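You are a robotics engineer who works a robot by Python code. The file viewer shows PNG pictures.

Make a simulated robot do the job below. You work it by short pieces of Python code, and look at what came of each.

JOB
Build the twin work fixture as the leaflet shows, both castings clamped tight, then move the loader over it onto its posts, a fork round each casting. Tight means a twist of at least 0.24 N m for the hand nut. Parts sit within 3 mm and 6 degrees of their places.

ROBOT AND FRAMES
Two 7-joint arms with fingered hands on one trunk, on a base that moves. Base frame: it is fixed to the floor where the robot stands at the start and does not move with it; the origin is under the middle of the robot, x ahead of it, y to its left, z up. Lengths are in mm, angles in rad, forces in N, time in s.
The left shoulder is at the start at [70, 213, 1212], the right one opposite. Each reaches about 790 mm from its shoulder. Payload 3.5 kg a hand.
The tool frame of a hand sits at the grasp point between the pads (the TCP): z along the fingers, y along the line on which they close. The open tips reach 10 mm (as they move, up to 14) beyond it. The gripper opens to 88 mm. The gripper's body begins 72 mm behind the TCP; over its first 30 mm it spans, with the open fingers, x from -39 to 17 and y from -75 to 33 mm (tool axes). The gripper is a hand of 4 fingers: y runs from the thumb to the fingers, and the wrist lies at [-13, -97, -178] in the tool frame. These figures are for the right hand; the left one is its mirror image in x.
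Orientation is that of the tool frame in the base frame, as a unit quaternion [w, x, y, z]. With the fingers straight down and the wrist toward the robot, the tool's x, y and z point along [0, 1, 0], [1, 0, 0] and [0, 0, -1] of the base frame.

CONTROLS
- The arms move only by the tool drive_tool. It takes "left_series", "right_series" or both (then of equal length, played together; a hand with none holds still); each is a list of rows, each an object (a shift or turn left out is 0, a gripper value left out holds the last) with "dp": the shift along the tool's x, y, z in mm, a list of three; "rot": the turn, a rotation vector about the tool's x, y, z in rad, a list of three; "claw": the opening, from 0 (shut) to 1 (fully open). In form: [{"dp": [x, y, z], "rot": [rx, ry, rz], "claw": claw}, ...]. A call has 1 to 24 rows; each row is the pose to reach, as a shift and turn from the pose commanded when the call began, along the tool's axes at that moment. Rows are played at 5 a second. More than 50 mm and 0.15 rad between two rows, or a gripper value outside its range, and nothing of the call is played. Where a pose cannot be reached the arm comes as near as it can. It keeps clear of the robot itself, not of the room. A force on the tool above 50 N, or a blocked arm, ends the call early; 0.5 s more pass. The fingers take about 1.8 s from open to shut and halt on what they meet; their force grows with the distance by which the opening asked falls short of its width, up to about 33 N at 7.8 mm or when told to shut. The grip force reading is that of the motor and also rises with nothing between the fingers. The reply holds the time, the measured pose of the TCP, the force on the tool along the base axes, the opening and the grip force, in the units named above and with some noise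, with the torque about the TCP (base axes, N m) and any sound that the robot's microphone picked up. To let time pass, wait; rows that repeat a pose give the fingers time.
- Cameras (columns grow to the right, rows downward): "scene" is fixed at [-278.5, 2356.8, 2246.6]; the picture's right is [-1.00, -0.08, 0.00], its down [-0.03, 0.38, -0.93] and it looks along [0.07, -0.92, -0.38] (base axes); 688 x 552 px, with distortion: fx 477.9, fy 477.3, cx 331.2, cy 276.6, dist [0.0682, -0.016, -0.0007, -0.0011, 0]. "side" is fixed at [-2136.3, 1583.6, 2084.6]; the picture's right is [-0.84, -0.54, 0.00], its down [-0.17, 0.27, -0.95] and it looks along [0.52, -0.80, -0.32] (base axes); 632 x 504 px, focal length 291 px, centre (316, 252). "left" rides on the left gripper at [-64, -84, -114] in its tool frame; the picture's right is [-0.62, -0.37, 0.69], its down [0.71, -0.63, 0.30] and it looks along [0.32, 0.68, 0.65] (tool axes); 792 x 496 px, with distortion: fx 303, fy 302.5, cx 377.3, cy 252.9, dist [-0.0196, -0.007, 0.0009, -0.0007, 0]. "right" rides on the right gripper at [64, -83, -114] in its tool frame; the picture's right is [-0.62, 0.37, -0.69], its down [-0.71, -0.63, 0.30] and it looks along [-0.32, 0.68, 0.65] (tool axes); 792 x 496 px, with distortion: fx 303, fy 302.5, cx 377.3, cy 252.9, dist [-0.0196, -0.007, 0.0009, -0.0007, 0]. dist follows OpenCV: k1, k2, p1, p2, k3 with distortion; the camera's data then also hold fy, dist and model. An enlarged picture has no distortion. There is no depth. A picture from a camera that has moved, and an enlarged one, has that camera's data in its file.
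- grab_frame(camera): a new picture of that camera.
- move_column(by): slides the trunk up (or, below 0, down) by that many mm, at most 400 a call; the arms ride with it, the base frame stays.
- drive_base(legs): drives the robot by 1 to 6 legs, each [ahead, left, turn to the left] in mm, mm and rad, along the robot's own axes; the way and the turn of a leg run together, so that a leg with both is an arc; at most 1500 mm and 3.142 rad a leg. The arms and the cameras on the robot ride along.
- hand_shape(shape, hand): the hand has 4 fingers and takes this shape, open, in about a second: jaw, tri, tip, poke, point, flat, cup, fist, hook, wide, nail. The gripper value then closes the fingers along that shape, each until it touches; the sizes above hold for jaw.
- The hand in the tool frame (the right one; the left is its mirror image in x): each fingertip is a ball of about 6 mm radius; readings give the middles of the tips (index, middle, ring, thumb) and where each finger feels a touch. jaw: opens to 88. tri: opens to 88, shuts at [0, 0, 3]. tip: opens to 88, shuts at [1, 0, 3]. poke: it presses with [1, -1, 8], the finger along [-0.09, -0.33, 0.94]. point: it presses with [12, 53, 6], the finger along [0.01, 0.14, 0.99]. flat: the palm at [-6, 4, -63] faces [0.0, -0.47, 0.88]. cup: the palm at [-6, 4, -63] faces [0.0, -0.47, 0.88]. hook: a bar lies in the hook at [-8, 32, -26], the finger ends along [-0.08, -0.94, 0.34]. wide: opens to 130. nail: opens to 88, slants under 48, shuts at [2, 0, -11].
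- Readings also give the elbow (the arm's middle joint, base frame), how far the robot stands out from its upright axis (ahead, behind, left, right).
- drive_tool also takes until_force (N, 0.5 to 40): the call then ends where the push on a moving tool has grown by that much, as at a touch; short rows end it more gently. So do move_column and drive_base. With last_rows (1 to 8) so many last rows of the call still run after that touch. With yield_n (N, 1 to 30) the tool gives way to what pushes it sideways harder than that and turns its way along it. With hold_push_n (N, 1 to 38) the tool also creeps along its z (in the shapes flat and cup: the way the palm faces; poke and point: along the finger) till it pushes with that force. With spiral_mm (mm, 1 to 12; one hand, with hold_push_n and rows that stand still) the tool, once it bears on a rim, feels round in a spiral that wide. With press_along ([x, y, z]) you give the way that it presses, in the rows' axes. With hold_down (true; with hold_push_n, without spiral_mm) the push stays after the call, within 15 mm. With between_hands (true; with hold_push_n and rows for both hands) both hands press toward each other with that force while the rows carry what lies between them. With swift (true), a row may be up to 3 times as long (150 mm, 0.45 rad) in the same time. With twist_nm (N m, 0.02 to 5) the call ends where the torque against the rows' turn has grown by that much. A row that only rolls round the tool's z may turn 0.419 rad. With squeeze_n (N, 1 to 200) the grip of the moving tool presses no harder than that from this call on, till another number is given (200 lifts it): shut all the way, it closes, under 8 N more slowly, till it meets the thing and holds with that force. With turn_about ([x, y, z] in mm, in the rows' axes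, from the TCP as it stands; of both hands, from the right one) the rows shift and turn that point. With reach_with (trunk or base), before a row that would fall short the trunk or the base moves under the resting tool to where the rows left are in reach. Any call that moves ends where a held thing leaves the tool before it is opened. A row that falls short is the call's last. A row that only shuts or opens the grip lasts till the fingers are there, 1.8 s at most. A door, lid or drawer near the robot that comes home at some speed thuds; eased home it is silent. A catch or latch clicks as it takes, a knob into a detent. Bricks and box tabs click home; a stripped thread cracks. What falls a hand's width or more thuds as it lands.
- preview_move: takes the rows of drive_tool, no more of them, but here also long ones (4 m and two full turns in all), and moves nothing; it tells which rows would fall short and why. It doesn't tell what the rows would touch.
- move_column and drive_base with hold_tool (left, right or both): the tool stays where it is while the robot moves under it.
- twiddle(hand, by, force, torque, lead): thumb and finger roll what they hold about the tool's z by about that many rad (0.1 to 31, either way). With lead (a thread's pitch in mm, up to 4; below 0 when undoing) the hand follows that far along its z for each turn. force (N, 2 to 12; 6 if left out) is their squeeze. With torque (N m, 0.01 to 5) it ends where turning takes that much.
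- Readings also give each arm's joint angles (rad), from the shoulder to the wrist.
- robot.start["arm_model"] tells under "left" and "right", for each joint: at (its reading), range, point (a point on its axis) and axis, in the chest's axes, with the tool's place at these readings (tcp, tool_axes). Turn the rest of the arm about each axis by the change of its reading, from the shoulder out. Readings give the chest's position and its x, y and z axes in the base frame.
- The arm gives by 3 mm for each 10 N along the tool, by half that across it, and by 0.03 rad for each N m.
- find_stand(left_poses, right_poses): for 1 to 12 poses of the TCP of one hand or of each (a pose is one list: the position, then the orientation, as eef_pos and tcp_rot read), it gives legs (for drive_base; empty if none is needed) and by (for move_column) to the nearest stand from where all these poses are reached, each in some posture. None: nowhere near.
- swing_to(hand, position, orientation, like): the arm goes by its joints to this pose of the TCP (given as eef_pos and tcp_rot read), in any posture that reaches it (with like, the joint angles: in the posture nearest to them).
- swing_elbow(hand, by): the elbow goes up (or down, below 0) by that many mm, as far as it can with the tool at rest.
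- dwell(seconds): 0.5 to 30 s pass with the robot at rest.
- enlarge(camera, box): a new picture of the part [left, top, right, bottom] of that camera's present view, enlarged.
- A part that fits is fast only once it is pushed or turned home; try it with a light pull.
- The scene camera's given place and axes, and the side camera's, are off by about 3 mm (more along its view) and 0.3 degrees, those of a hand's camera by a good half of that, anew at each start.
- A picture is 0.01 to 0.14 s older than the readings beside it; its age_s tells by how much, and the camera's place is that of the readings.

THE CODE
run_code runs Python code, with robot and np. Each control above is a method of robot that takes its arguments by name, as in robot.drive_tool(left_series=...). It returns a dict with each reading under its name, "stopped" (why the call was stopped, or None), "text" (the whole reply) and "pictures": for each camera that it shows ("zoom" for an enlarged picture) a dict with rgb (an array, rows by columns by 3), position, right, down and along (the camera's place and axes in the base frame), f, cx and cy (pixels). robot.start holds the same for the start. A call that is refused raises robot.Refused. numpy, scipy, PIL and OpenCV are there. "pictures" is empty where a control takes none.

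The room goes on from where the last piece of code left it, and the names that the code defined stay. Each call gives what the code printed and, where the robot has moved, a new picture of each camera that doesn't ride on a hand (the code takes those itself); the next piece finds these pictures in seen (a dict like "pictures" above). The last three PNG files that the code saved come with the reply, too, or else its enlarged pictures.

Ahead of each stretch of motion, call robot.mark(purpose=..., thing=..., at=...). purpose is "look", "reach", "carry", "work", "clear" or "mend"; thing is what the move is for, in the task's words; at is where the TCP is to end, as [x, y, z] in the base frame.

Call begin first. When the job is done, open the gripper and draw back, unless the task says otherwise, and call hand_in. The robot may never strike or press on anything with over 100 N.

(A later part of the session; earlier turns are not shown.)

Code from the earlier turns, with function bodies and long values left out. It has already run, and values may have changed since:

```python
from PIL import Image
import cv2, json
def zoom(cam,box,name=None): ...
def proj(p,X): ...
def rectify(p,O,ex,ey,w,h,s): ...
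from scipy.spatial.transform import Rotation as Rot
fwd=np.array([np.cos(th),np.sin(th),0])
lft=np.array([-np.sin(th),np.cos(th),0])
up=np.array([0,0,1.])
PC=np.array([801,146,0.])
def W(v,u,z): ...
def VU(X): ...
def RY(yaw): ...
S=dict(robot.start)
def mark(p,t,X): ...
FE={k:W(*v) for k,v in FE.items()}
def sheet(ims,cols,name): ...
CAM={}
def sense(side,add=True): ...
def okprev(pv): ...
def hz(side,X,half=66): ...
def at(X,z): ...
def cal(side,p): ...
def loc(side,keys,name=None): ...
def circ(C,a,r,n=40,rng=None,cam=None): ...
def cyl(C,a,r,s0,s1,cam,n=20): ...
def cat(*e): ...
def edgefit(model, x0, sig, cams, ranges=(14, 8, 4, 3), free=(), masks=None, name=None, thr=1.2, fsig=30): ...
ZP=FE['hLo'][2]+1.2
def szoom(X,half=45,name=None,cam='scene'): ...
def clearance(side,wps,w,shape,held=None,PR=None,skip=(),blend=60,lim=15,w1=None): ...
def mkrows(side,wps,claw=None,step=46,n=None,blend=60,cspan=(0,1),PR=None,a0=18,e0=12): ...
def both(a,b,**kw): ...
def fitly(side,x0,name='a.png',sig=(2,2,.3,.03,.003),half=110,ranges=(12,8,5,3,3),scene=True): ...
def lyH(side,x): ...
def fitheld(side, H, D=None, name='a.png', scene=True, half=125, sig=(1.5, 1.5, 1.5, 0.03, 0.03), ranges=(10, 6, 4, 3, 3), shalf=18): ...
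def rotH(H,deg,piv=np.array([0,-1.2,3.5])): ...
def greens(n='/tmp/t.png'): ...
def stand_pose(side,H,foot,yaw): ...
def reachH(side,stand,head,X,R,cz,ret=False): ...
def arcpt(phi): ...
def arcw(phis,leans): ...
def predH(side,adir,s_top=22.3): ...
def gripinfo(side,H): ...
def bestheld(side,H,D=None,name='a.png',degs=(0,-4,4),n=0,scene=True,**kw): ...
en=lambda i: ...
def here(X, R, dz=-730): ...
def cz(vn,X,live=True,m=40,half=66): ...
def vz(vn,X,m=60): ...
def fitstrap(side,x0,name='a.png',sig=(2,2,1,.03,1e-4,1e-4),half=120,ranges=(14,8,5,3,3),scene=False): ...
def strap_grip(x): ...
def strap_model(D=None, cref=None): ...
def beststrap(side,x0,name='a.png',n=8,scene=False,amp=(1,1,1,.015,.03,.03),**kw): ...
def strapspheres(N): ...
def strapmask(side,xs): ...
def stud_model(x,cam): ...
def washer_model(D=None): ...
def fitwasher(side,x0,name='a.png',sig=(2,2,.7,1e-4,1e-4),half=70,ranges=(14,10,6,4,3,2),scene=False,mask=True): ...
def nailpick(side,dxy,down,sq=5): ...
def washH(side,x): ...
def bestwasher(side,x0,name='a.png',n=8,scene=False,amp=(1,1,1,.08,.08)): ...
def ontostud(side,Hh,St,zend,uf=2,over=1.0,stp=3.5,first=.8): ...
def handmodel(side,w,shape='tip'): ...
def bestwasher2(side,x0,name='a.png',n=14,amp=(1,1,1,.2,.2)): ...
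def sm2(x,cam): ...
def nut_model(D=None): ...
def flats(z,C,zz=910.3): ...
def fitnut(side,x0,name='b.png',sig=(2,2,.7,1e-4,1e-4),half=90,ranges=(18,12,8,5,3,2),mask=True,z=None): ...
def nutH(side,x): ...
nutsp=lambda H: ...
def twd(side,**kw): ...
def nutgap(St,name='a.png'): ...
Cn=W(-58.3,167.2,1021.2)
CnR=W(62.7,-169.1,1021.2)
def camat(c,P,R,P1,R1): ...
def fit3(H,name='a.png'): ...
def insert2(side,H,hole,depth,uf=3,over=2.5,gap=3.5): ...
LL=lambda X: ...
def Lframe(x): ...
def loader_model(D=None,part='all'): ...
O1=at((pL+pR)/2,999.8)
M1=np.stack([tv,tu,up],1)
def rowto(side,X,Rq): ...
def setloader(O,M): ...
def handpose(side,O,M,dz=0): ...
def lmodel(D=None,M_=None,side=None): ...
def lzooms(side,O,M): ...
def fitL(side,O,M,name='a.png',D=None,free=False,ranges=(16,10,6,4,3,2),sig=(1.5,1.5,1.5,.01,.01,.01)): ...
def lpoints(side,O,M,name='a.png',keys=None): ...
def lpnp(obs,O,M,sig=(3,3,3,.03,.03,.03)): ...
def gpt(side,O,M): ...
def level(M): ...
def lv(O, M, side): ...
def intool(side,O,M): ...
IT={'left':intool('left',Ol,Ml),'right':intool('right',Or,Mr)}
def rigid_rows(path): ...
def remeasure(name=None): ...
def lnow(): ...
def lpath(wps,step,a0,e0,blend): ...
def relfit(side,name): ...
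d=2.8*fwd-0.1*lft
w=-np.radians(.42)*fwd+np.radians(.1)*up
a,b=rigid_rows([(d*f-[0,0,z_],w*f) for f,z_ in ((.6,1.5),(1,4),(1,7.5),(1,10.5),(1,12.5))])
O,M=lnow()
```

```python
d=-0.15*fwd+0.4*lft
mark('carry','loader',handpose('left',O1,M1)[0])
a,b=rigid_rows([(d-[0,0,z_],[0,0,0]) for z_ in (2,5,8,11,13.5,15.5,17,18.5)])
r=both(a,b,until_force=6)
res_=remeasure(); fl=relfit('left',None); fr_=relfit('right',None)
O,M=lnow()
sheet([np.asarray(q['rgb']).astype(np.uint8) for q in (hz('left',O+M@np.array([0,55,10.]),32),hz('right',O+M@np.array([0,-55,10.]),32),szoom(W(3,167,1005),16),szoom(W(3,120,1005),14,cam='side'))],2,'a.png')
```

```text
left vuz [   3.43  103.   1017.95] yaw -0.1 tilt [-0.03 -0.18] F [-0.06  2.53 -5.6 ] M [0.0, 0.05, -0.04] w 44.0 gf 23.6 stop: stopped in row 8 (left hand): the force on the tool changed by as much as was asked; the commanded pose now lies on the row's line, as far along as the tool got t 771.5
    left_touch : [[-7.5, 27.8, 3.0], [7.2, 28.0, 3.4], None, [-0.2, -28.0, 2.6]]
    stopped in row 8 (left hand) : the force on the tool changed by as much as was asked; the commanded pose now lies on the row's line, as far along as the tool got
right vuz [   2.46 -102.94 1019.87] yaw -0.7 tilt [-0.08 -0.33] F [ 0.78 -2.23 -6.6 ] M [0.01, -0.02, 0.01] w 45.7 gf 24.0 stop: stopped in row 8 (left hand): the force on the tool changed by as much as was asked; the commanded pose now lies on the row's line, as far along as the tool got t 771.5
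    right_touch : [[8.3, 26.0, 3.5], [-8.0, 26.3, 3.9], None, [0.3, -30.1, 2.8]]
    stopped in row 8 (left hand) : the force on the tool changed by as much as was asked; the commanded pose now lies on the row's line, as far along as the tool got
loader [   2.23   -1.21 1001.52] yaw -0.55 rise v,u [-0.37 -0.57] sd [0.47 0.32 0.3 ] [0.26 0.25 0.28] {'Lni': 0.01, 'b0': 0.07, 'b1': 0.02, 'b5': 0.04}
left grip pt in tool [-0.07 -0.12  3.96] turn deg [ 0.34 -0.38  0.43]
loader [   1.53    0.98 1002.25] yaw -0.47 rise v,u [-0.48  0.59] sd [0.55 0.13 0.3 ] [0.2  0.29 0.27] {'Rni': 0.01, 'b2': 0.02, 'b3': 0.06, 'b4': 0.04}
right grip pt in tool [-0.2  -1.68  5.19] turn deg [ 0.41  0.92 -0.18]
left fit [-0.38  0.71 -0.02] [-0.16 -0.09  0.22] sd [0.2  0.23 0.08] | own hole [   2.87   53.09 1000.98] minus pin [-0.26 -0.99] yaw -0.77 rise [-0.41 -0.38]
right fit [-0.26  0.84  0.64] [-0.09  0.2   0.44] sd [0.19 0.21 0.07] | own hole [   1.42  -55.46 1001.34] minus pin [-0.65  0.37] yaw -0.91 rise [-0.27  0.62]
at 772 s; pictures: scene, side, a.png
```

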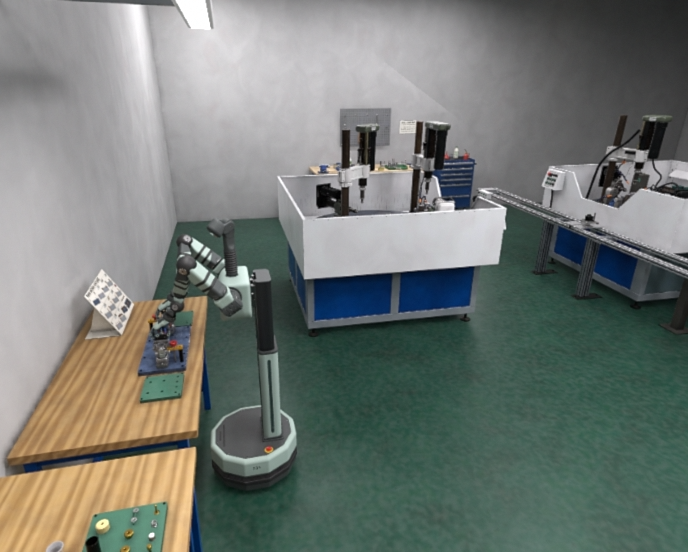

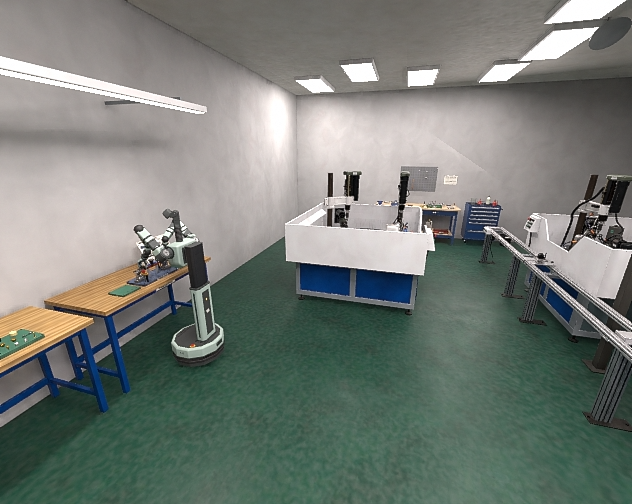

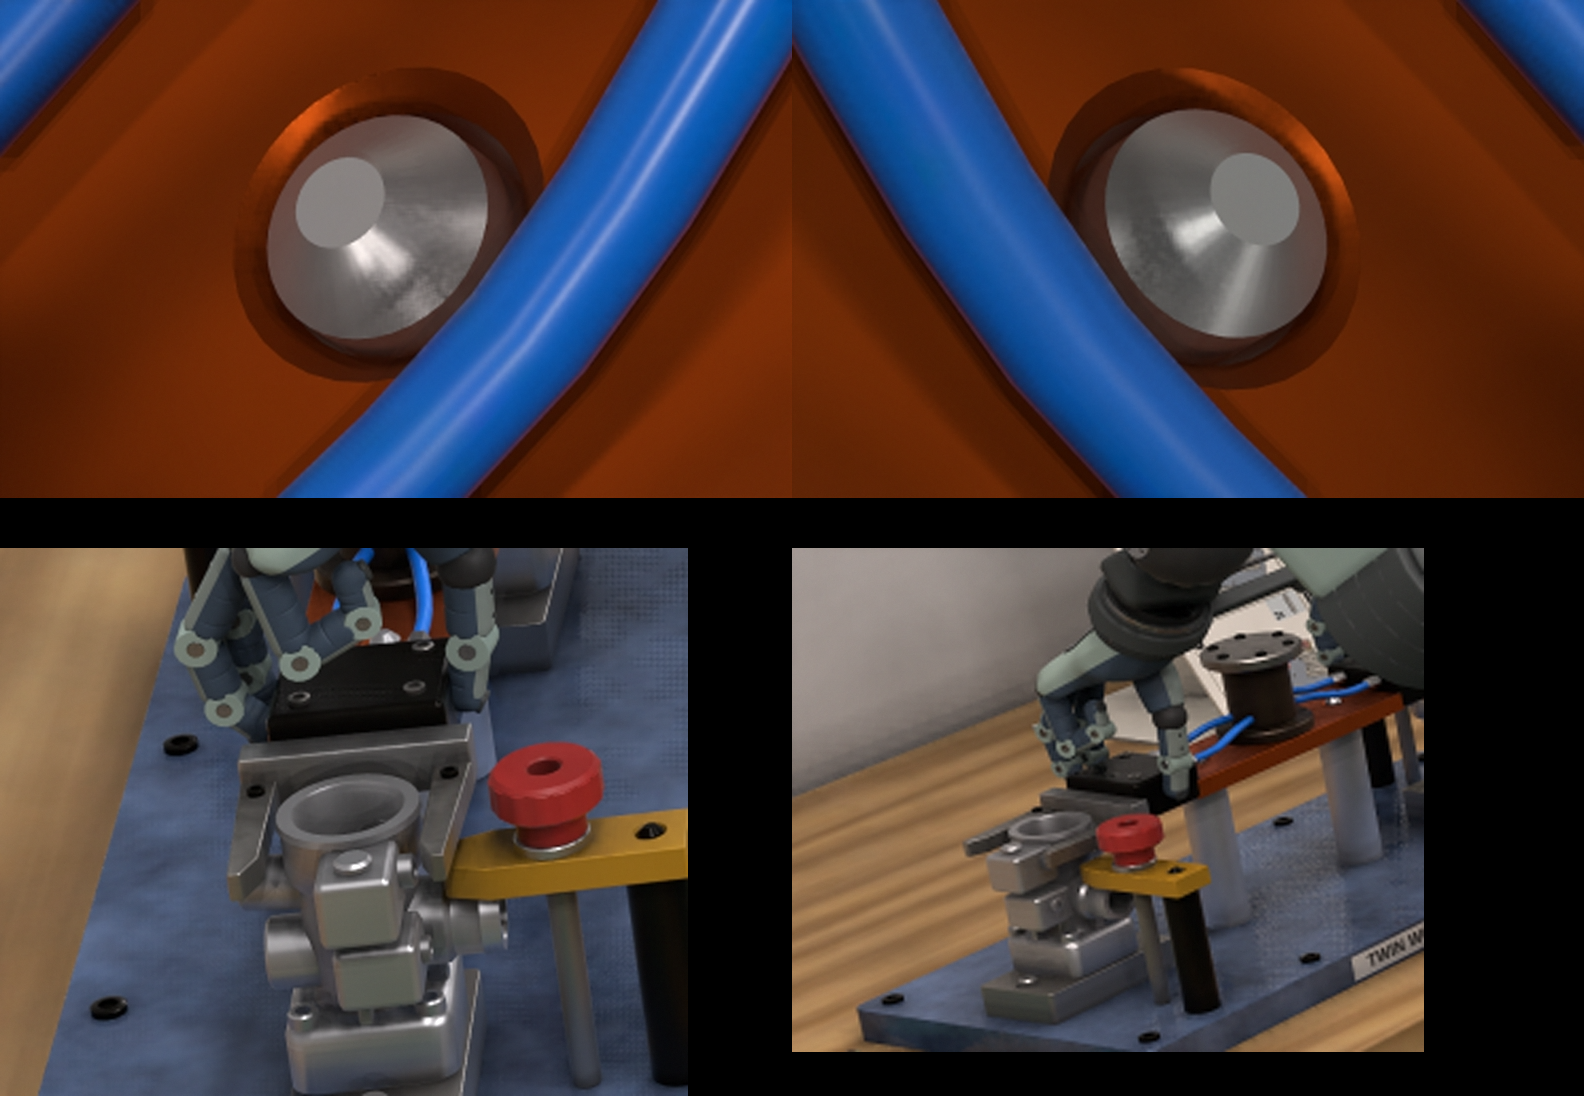

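```python
a,b=rigid_rows([([0,0,-z_],[0,0,0]) for z_ in (1.3,2.6,2.6,2.6)])
r=both(a,b)
res_=remeasure(); fl=relfit('left',None); fr_=relfit('right',None)
O,M=lnow()
sheet([np.asarray(q['rgb']).astype(np.uint8) for q in (hz('left',O+M@np.array([0,55,10.]),32),hz('right',O+M@np.array([0,-55,10.]),32))],2,'a.png')
```

```text
left vuz [   4.62  101.64 1018.29] yaw -0.1 tilt [ 0.24 -0.23] F [-1.3   3.23  0.1 ] M [0.0, 0.01, -0.04] w 44.0 gf 23.8 stop: None t 772.5
    left_mean force : [-0.15, 2.94, 0.27]
    left_touch : [[-6.3, 27.7, 3.2], [6.9, 27.4, 3.5], None, [0.0, -27.8, 3.4]]
right vuz [   3.   -104.41 1019.1 ] yaw -0.7 tilt [ 0.17 -0.48] F [ 0.52 -3.4  -0.4 ] M [0.0, 0.04, 0.0] w 45.7 gf 24.3 stop: None t 772.5
    right_mean force : [1.46, -2.48, -0.19]
    right_touch : [[7.8, 25.6, 3.2], [-8.1, 25.8, 4.0], None, [-0.6, -30.1, 3.0]]
loader [   3.25   -2.25 1002.24] yaw -0.69 rise v,u [-0.26 -0.55] sd [0.47 0.32 0.3 ] [0.26 0.25 0.28] {'Lni': 0.01, 'b0': 0.06, 'b1': 0.02, 'b5': 0.04}
left grip pt in tool [ 0.24 -0.09  3.55] turn deg [ 0.5  -0.32  0.57]
loader [   2.17   -0.63 1001.68] yaw -0.51 rise v,u [-0.36  0.5 ] sd [0.55 0.13 0.29] [0.2  0.29 0.27] {'Rni': 0.01, 'b2': 0.02, 'b3': 0.06, 'b4': 0.03}
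right grip pt in tool [-0.31 -1.69  4.82] turn deg [ 0.54  0.98 -0.15]
left fit [ 0.65 -0.47  0.7 ] [ 0.03 -0.08  0.28] sd [0.23 0.24 0.09] | own hole [   3.29   52.98 1000.89] minus pin [ 0.17 -1.11] yaw -0.97 rise [-0.34 -0.56]
right fit [ 0.08 -0.15  1.  ] [-0.11 -0.01  0.23] sd [0.18 0.2  0.08] | own hole [   1.64  -55.53 1000.19] minus pin [-0.43  0.29] yaw -0.74 rise [-0.34  0.61]
at 772 s; pictures: scene, side, a.png
```

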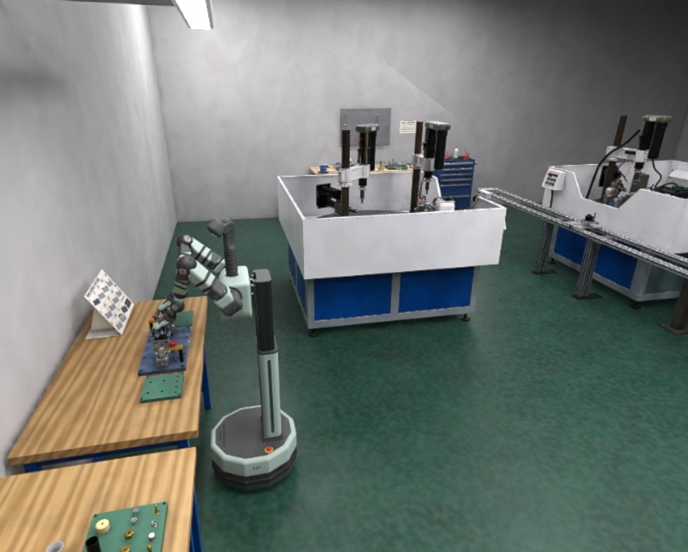

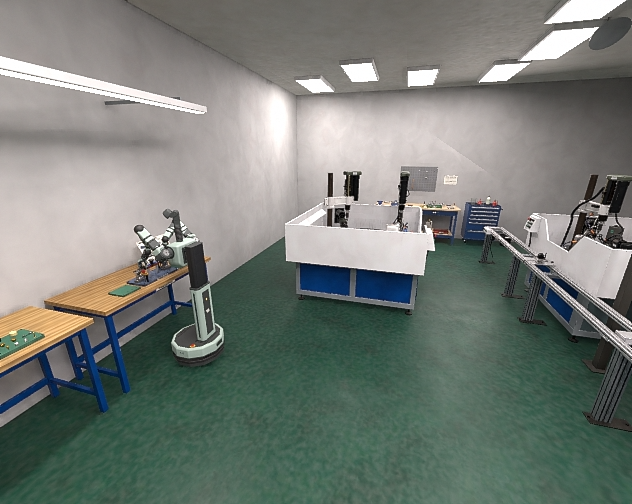

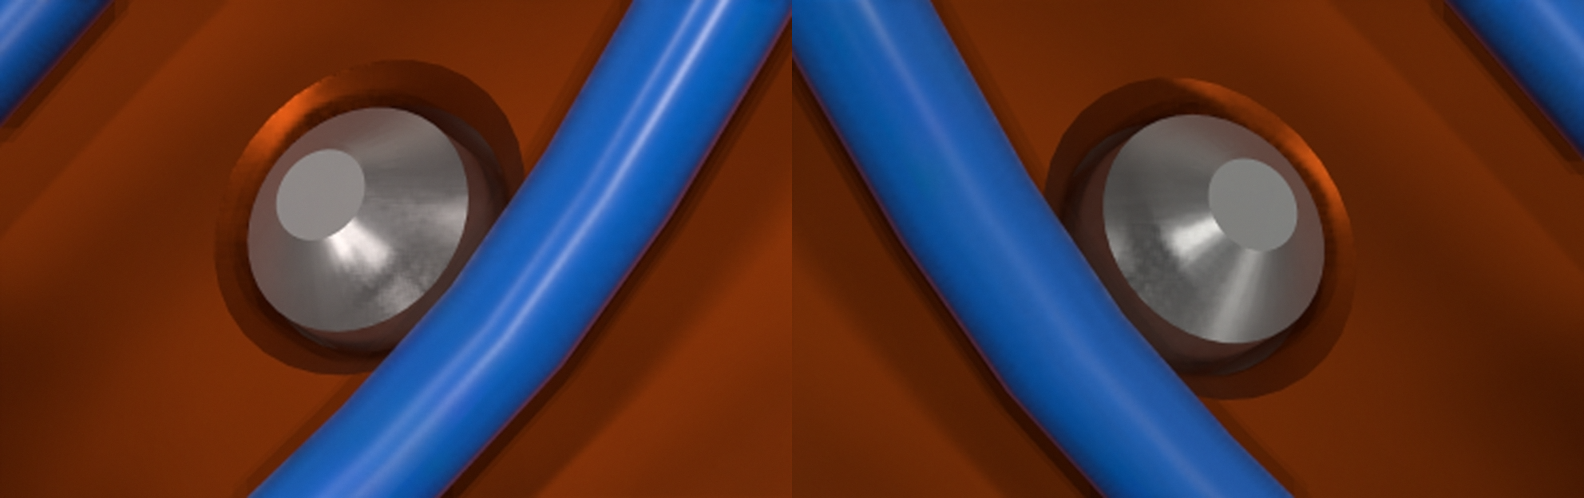

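```python
Pl,Rl=sense('left'); Pr,Rr=sense('right')
El,Er=W(-50,300,1135),W(-50,-320,1135)
mark('clear','loader',El)
r=both([{'claw':70/88}],[{'claw':70/88}],squeeze_n=200); print(S['left_fingertips'],S['right_fingertips'])
assert S.get('left_touch') is None and S.get('right_touch') is None
setloader(O1,M1)
Pl,Rl=sense('left'); Pr,Rr=sense('right')
wl=[(Pl+[0,0,75],Rl,35),(El,RY(-30))]; wr=[(Pr+[0,0,75],Rr,35),(Er,RY(30))]
clearance('left',wl,70,'tri',lim=25); clearance('right',wr,70,'tri',lim=25)
n=max(len(mkrows('left',wl,step=36,a0=7)),len(mkrows('right',wr,step=36,a0=7))); a=mkrows('left',wl,1.0,n=n,step=36,a0=7,cspan=(.5,1)); b=mkrows('right',wr,1.0,n=n,step=36,a0=7,cspan=(.5,1))
pv=robot.preview_move(left_series=a,right_series=b); print(n,pv['text'][:300]); assert okprev(pv)
r=both(a,b)
for s_ in ('left','right'): sense(s_)
sheet([np.asarray(CAM[s_]['rgb']).astype(np.uint8) for s_ in ('left','right')]+[np.asarray(szoom(W(0,0,980),50)['rgb']).astype(np.uint8),np.asarray(szoom(W(0,0,980),30,cam='side')['rgb']).astype(np.uint8)],2,'a.png')
```

```text
left vuz [   4.73  102.24 1017.14] yaw -0.2 tilt [ 0.36 -0.26] F [ 0.82 -0.05  0.  ] M [0.01, -0.04, -0.01] w 69.3 gf 0.0 stop: None t 775.6
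    left_mean force : [-0.15, 0.4, -0.94]
right vuz [   5.32 -103.18 1018.8 ] yaw -0.6 tilt [ 0.13 -0.45] F [ 0.2  -0.69  1.2 ] M [0.01, 0.0, 0.01] w 71.8 gf 0.1 stop: None t 775.6
    right_mean force : [0.32, -0.2, -0.95]
[[-7.0, 40.7, 4.2], [6.6, 41.0, 2.9], [21.0, -6.6, -46.7], [0.3, -42.1, 1.8]] [[8.4, 41.1, 2.7], [-8.0, 40.3, 3.3], [-20.5, -6.6, -46.9], [-0.2, -42.1, 2.8]]
clearance {'Lplate': (15.5, '0%', [-7, 40, 2]), 'LblkL': (3.5, '0%', [-3, -39, -15]), 'LbarL': (11.0, '0%', [8, 40, 2]), 'LforkL1': (24.0, '0%', [8, 40, 2])}
clearance {'Lplate': (16.9, '0%', [7, 40, 2]), 'LblkR': (1.3, '0%', [2, -39, -9]), 'LbarR': (13.1, '0%', [-8, 40, 2])}
12 every row is in reach
left fingertips at the last pose, as now bent (base frame): [[702.0, 401.0, 1128.0], [705.0, 415.0, 1129.0], [662.0, 439.0, 1179.0], [622.0, 426.0, 1130.0]]
right fingertips at the last pose, as now bent (base frame): [[868.0, -140.0, 1128.0], [880.0, -151.0, 1127.0], [858.0, -
left vuz [ -51.4   298.71 1131.33] yaw -30.0 tilt [-0.18 -0.2 ] F [0.04 1.14 0.5 ] M [0.0, 0.0, 0.02] w 82.5 gf 0.1 stop: None t 778.5
right vuz [ -52.35 -319.44 1130.65] yaw 30.3 tilt [0.22 0.24] F [-0.45  0.24 -0.4 ] M [-0.06, -0.02, -0.02] w 82.7 gf 0.1 stop: None t 778.5
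at 778 s; pictures: scene, side, a.png
```

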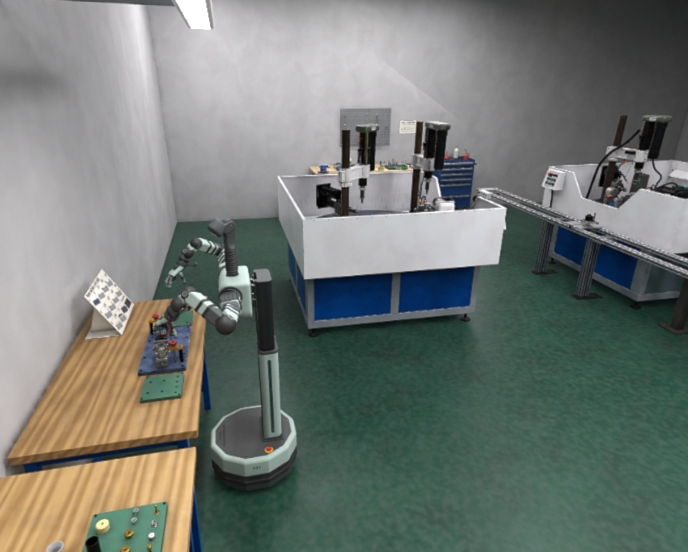

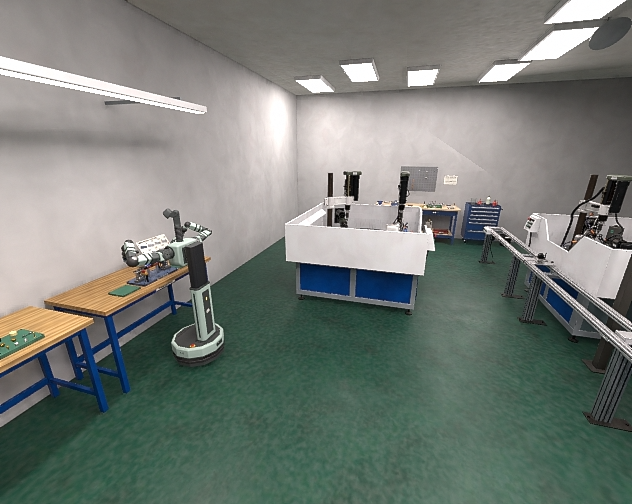

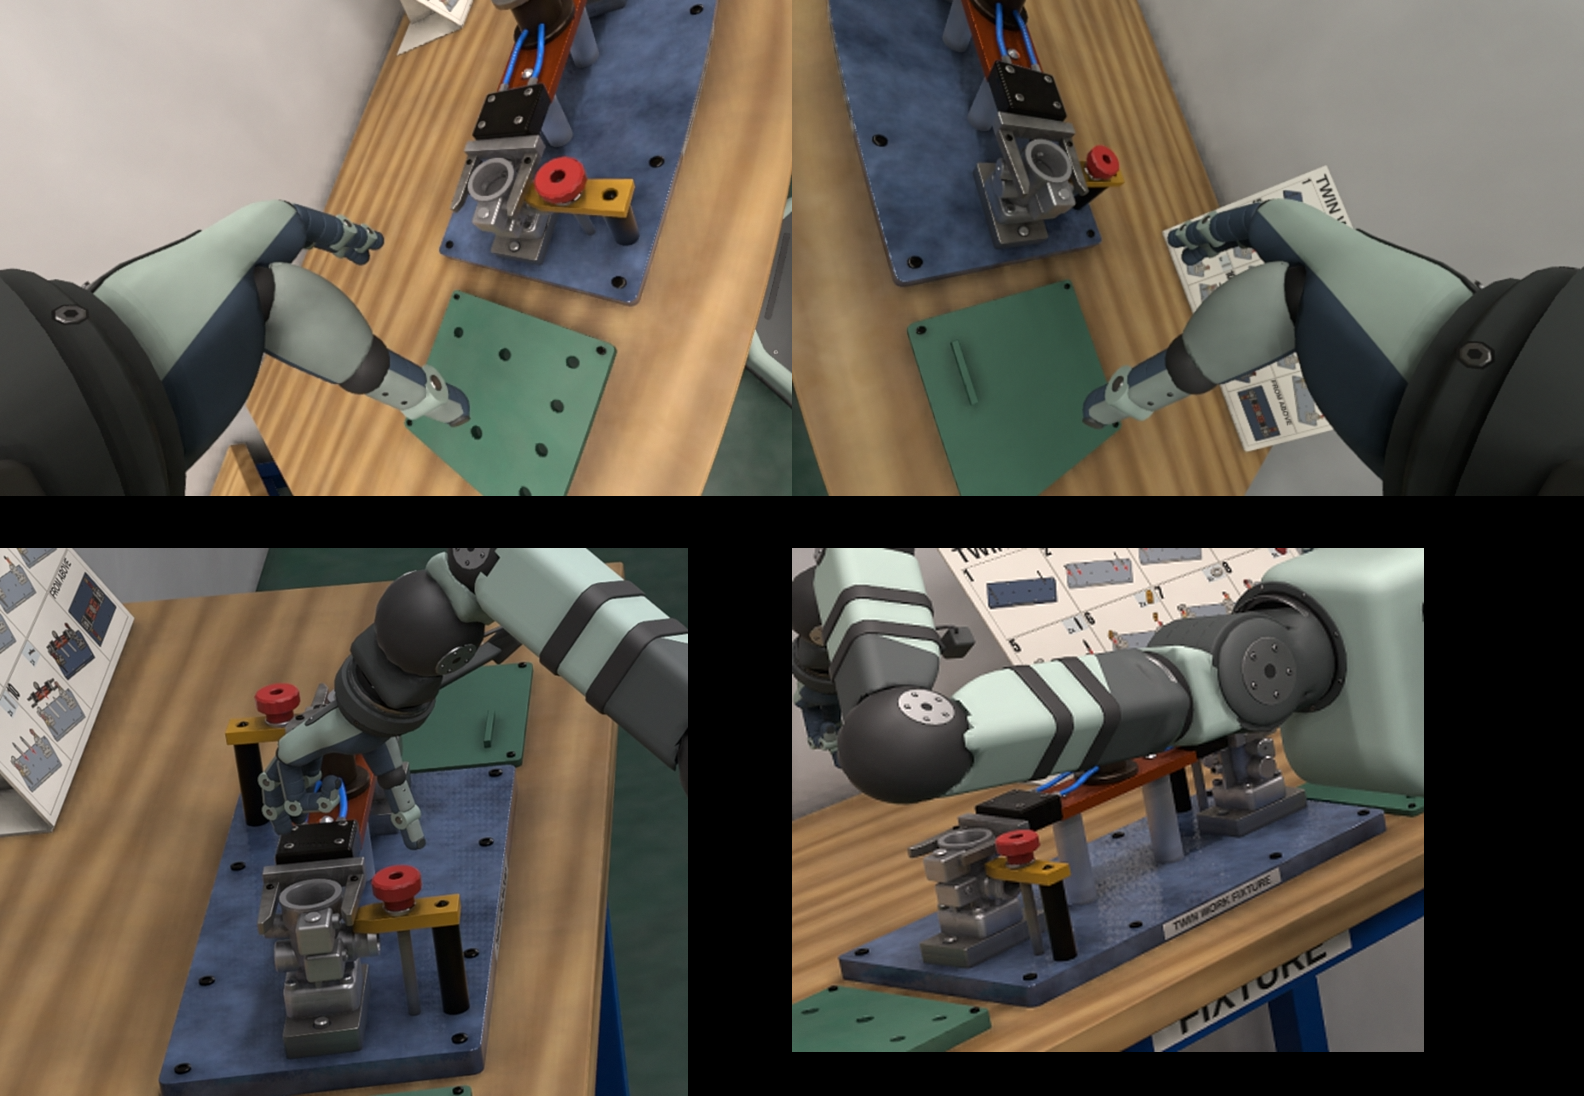

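```python
vl=loc('left',['bNL','bFL','bNl','bNr'],None); vr=loc('right',['bNR','bFR','bNr'],None)
ol=lpoints('left',O1,M1,None); orr=lpoints('right',O1,M1,None); ob={**ol,**{k+'_':v for k,v in orr.items()}}
Of,Mf=lpnp(ob,O1,M1); print('aim',VU(O1),np.degrees(np.arctan2(M1[:,0]@lft,M1[:,0]@fwd)))
for s_,C in (('left',Cn),('right',CnR)): fitnut(s_,np.r_[C,0,0],name=None,sig=(1,1,1,.03,.03),half=45,ranges=(10,6,4,3,2))
ims=[hz('left',W(-25,175,985),110),hz('right',W(25,-175,985),100),hz('left',W(3,54,1000),55),hz('right',W(2,-56,1000),55)]
sheet([np.asarray(q['rgb']).astype(np.uint8) for q in ims],2,'a.png')
z=zoom('right',[420,360,540,455]); im=np.rot90(np.asarray(z['rgb']).astype(np.uint8),1); Image.fromarray(np.ascontiguousarray(im)).save('b.png')
c=cal('left',CAM['left']); c2=cal('right',CAM['right'])
A_=rectify(c,W(130,250,1000),-lft,-fwd,250,260,2.5); B_=rectify(c2,W(130,0,1000),-lft,-fwd,250,260,2.5); Image.fromarray(np.hstack([A_,B_])).save('c.png')
```

```text
L88 corr [ 0.59 -0.15 -0.03 -0.37 -0.49 -0.08] {'bNL': 0.08, 'bFL': 0.07, 'bNl': 0.06}
R89 corr [-2.17  1.05  2.3   0.81 -0.06  0.24] {'bNR': 0.39, 'bFR': 0.41, 'bNr': 0.24}
loader [   3.22   -0.35 1000.34] yaw -0.54 rise v,u [0.23 0.09] sd [0.15 0.31 0.07] [0.16 0.18 0.11] {'Lni': 0.07, 'Lno': 0.0, 'Lfi': 0.1, 'Lfo': 0.08, 'Rni_': 0.16, 'Rno_': 0.05, 'Rfi_': 0.04, 'Rfo_': 0.16}
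aim [  2.6   -0.87 999.8 ] -0.5527915769797787
nut [ -58.67  168.9  1023.54] tilt [-0.83 -0.57] sd [0.1  0.07 0.18] [0.17 0.14]
nut [  62.06 -170.29 1021.93] tilt [ 0.69 -0.09] sd [0.17 0.2  0.24] [0.17 0.18]
at 778 s; pictures: a.png, b.png, c.png
```

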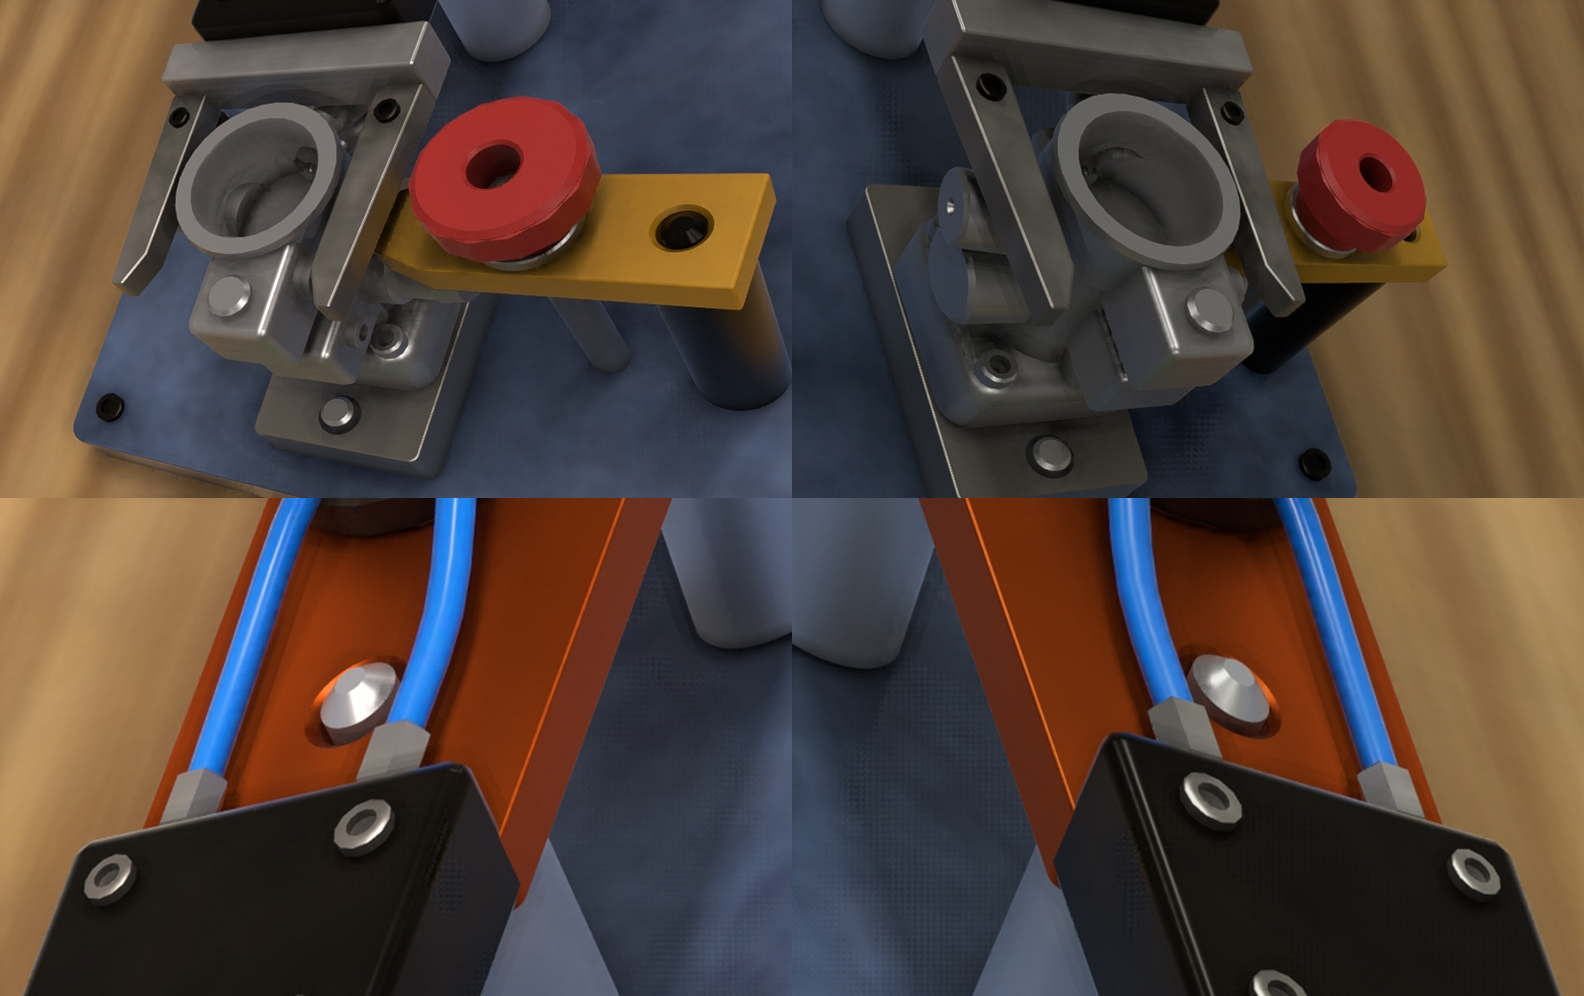

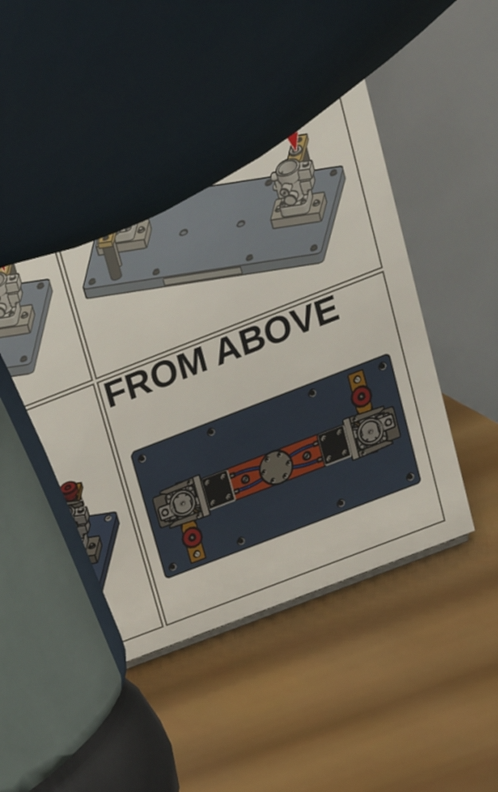

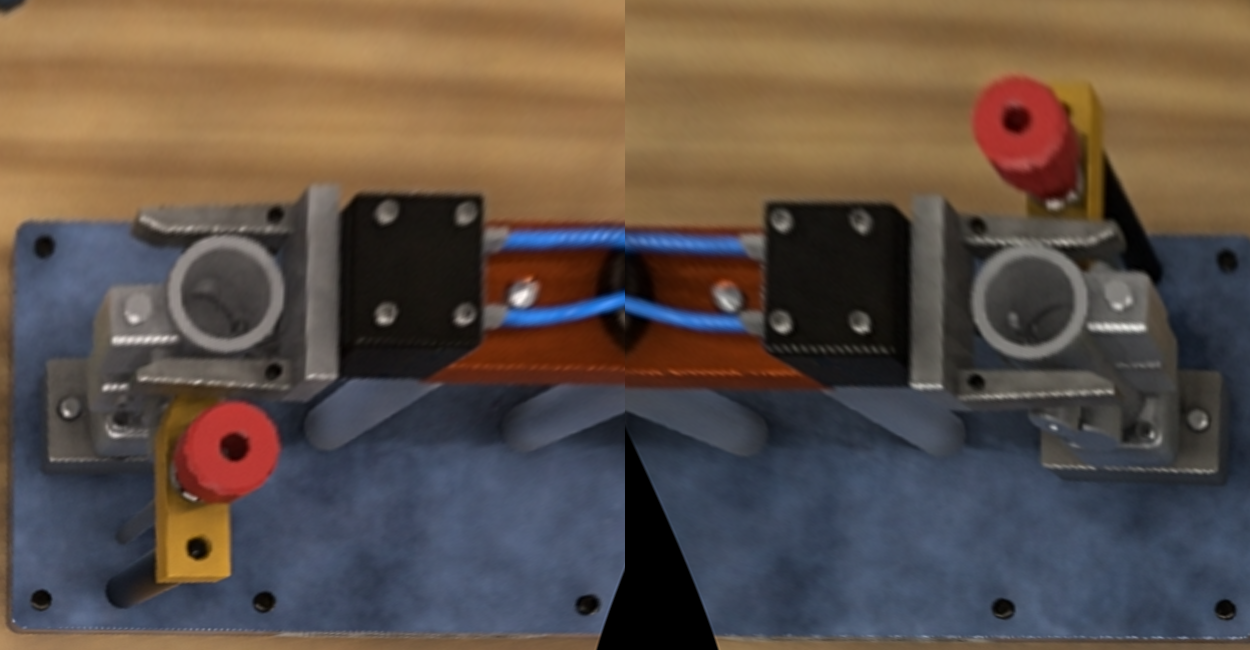

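Request:
hand_in()

```text
Handed in.
```

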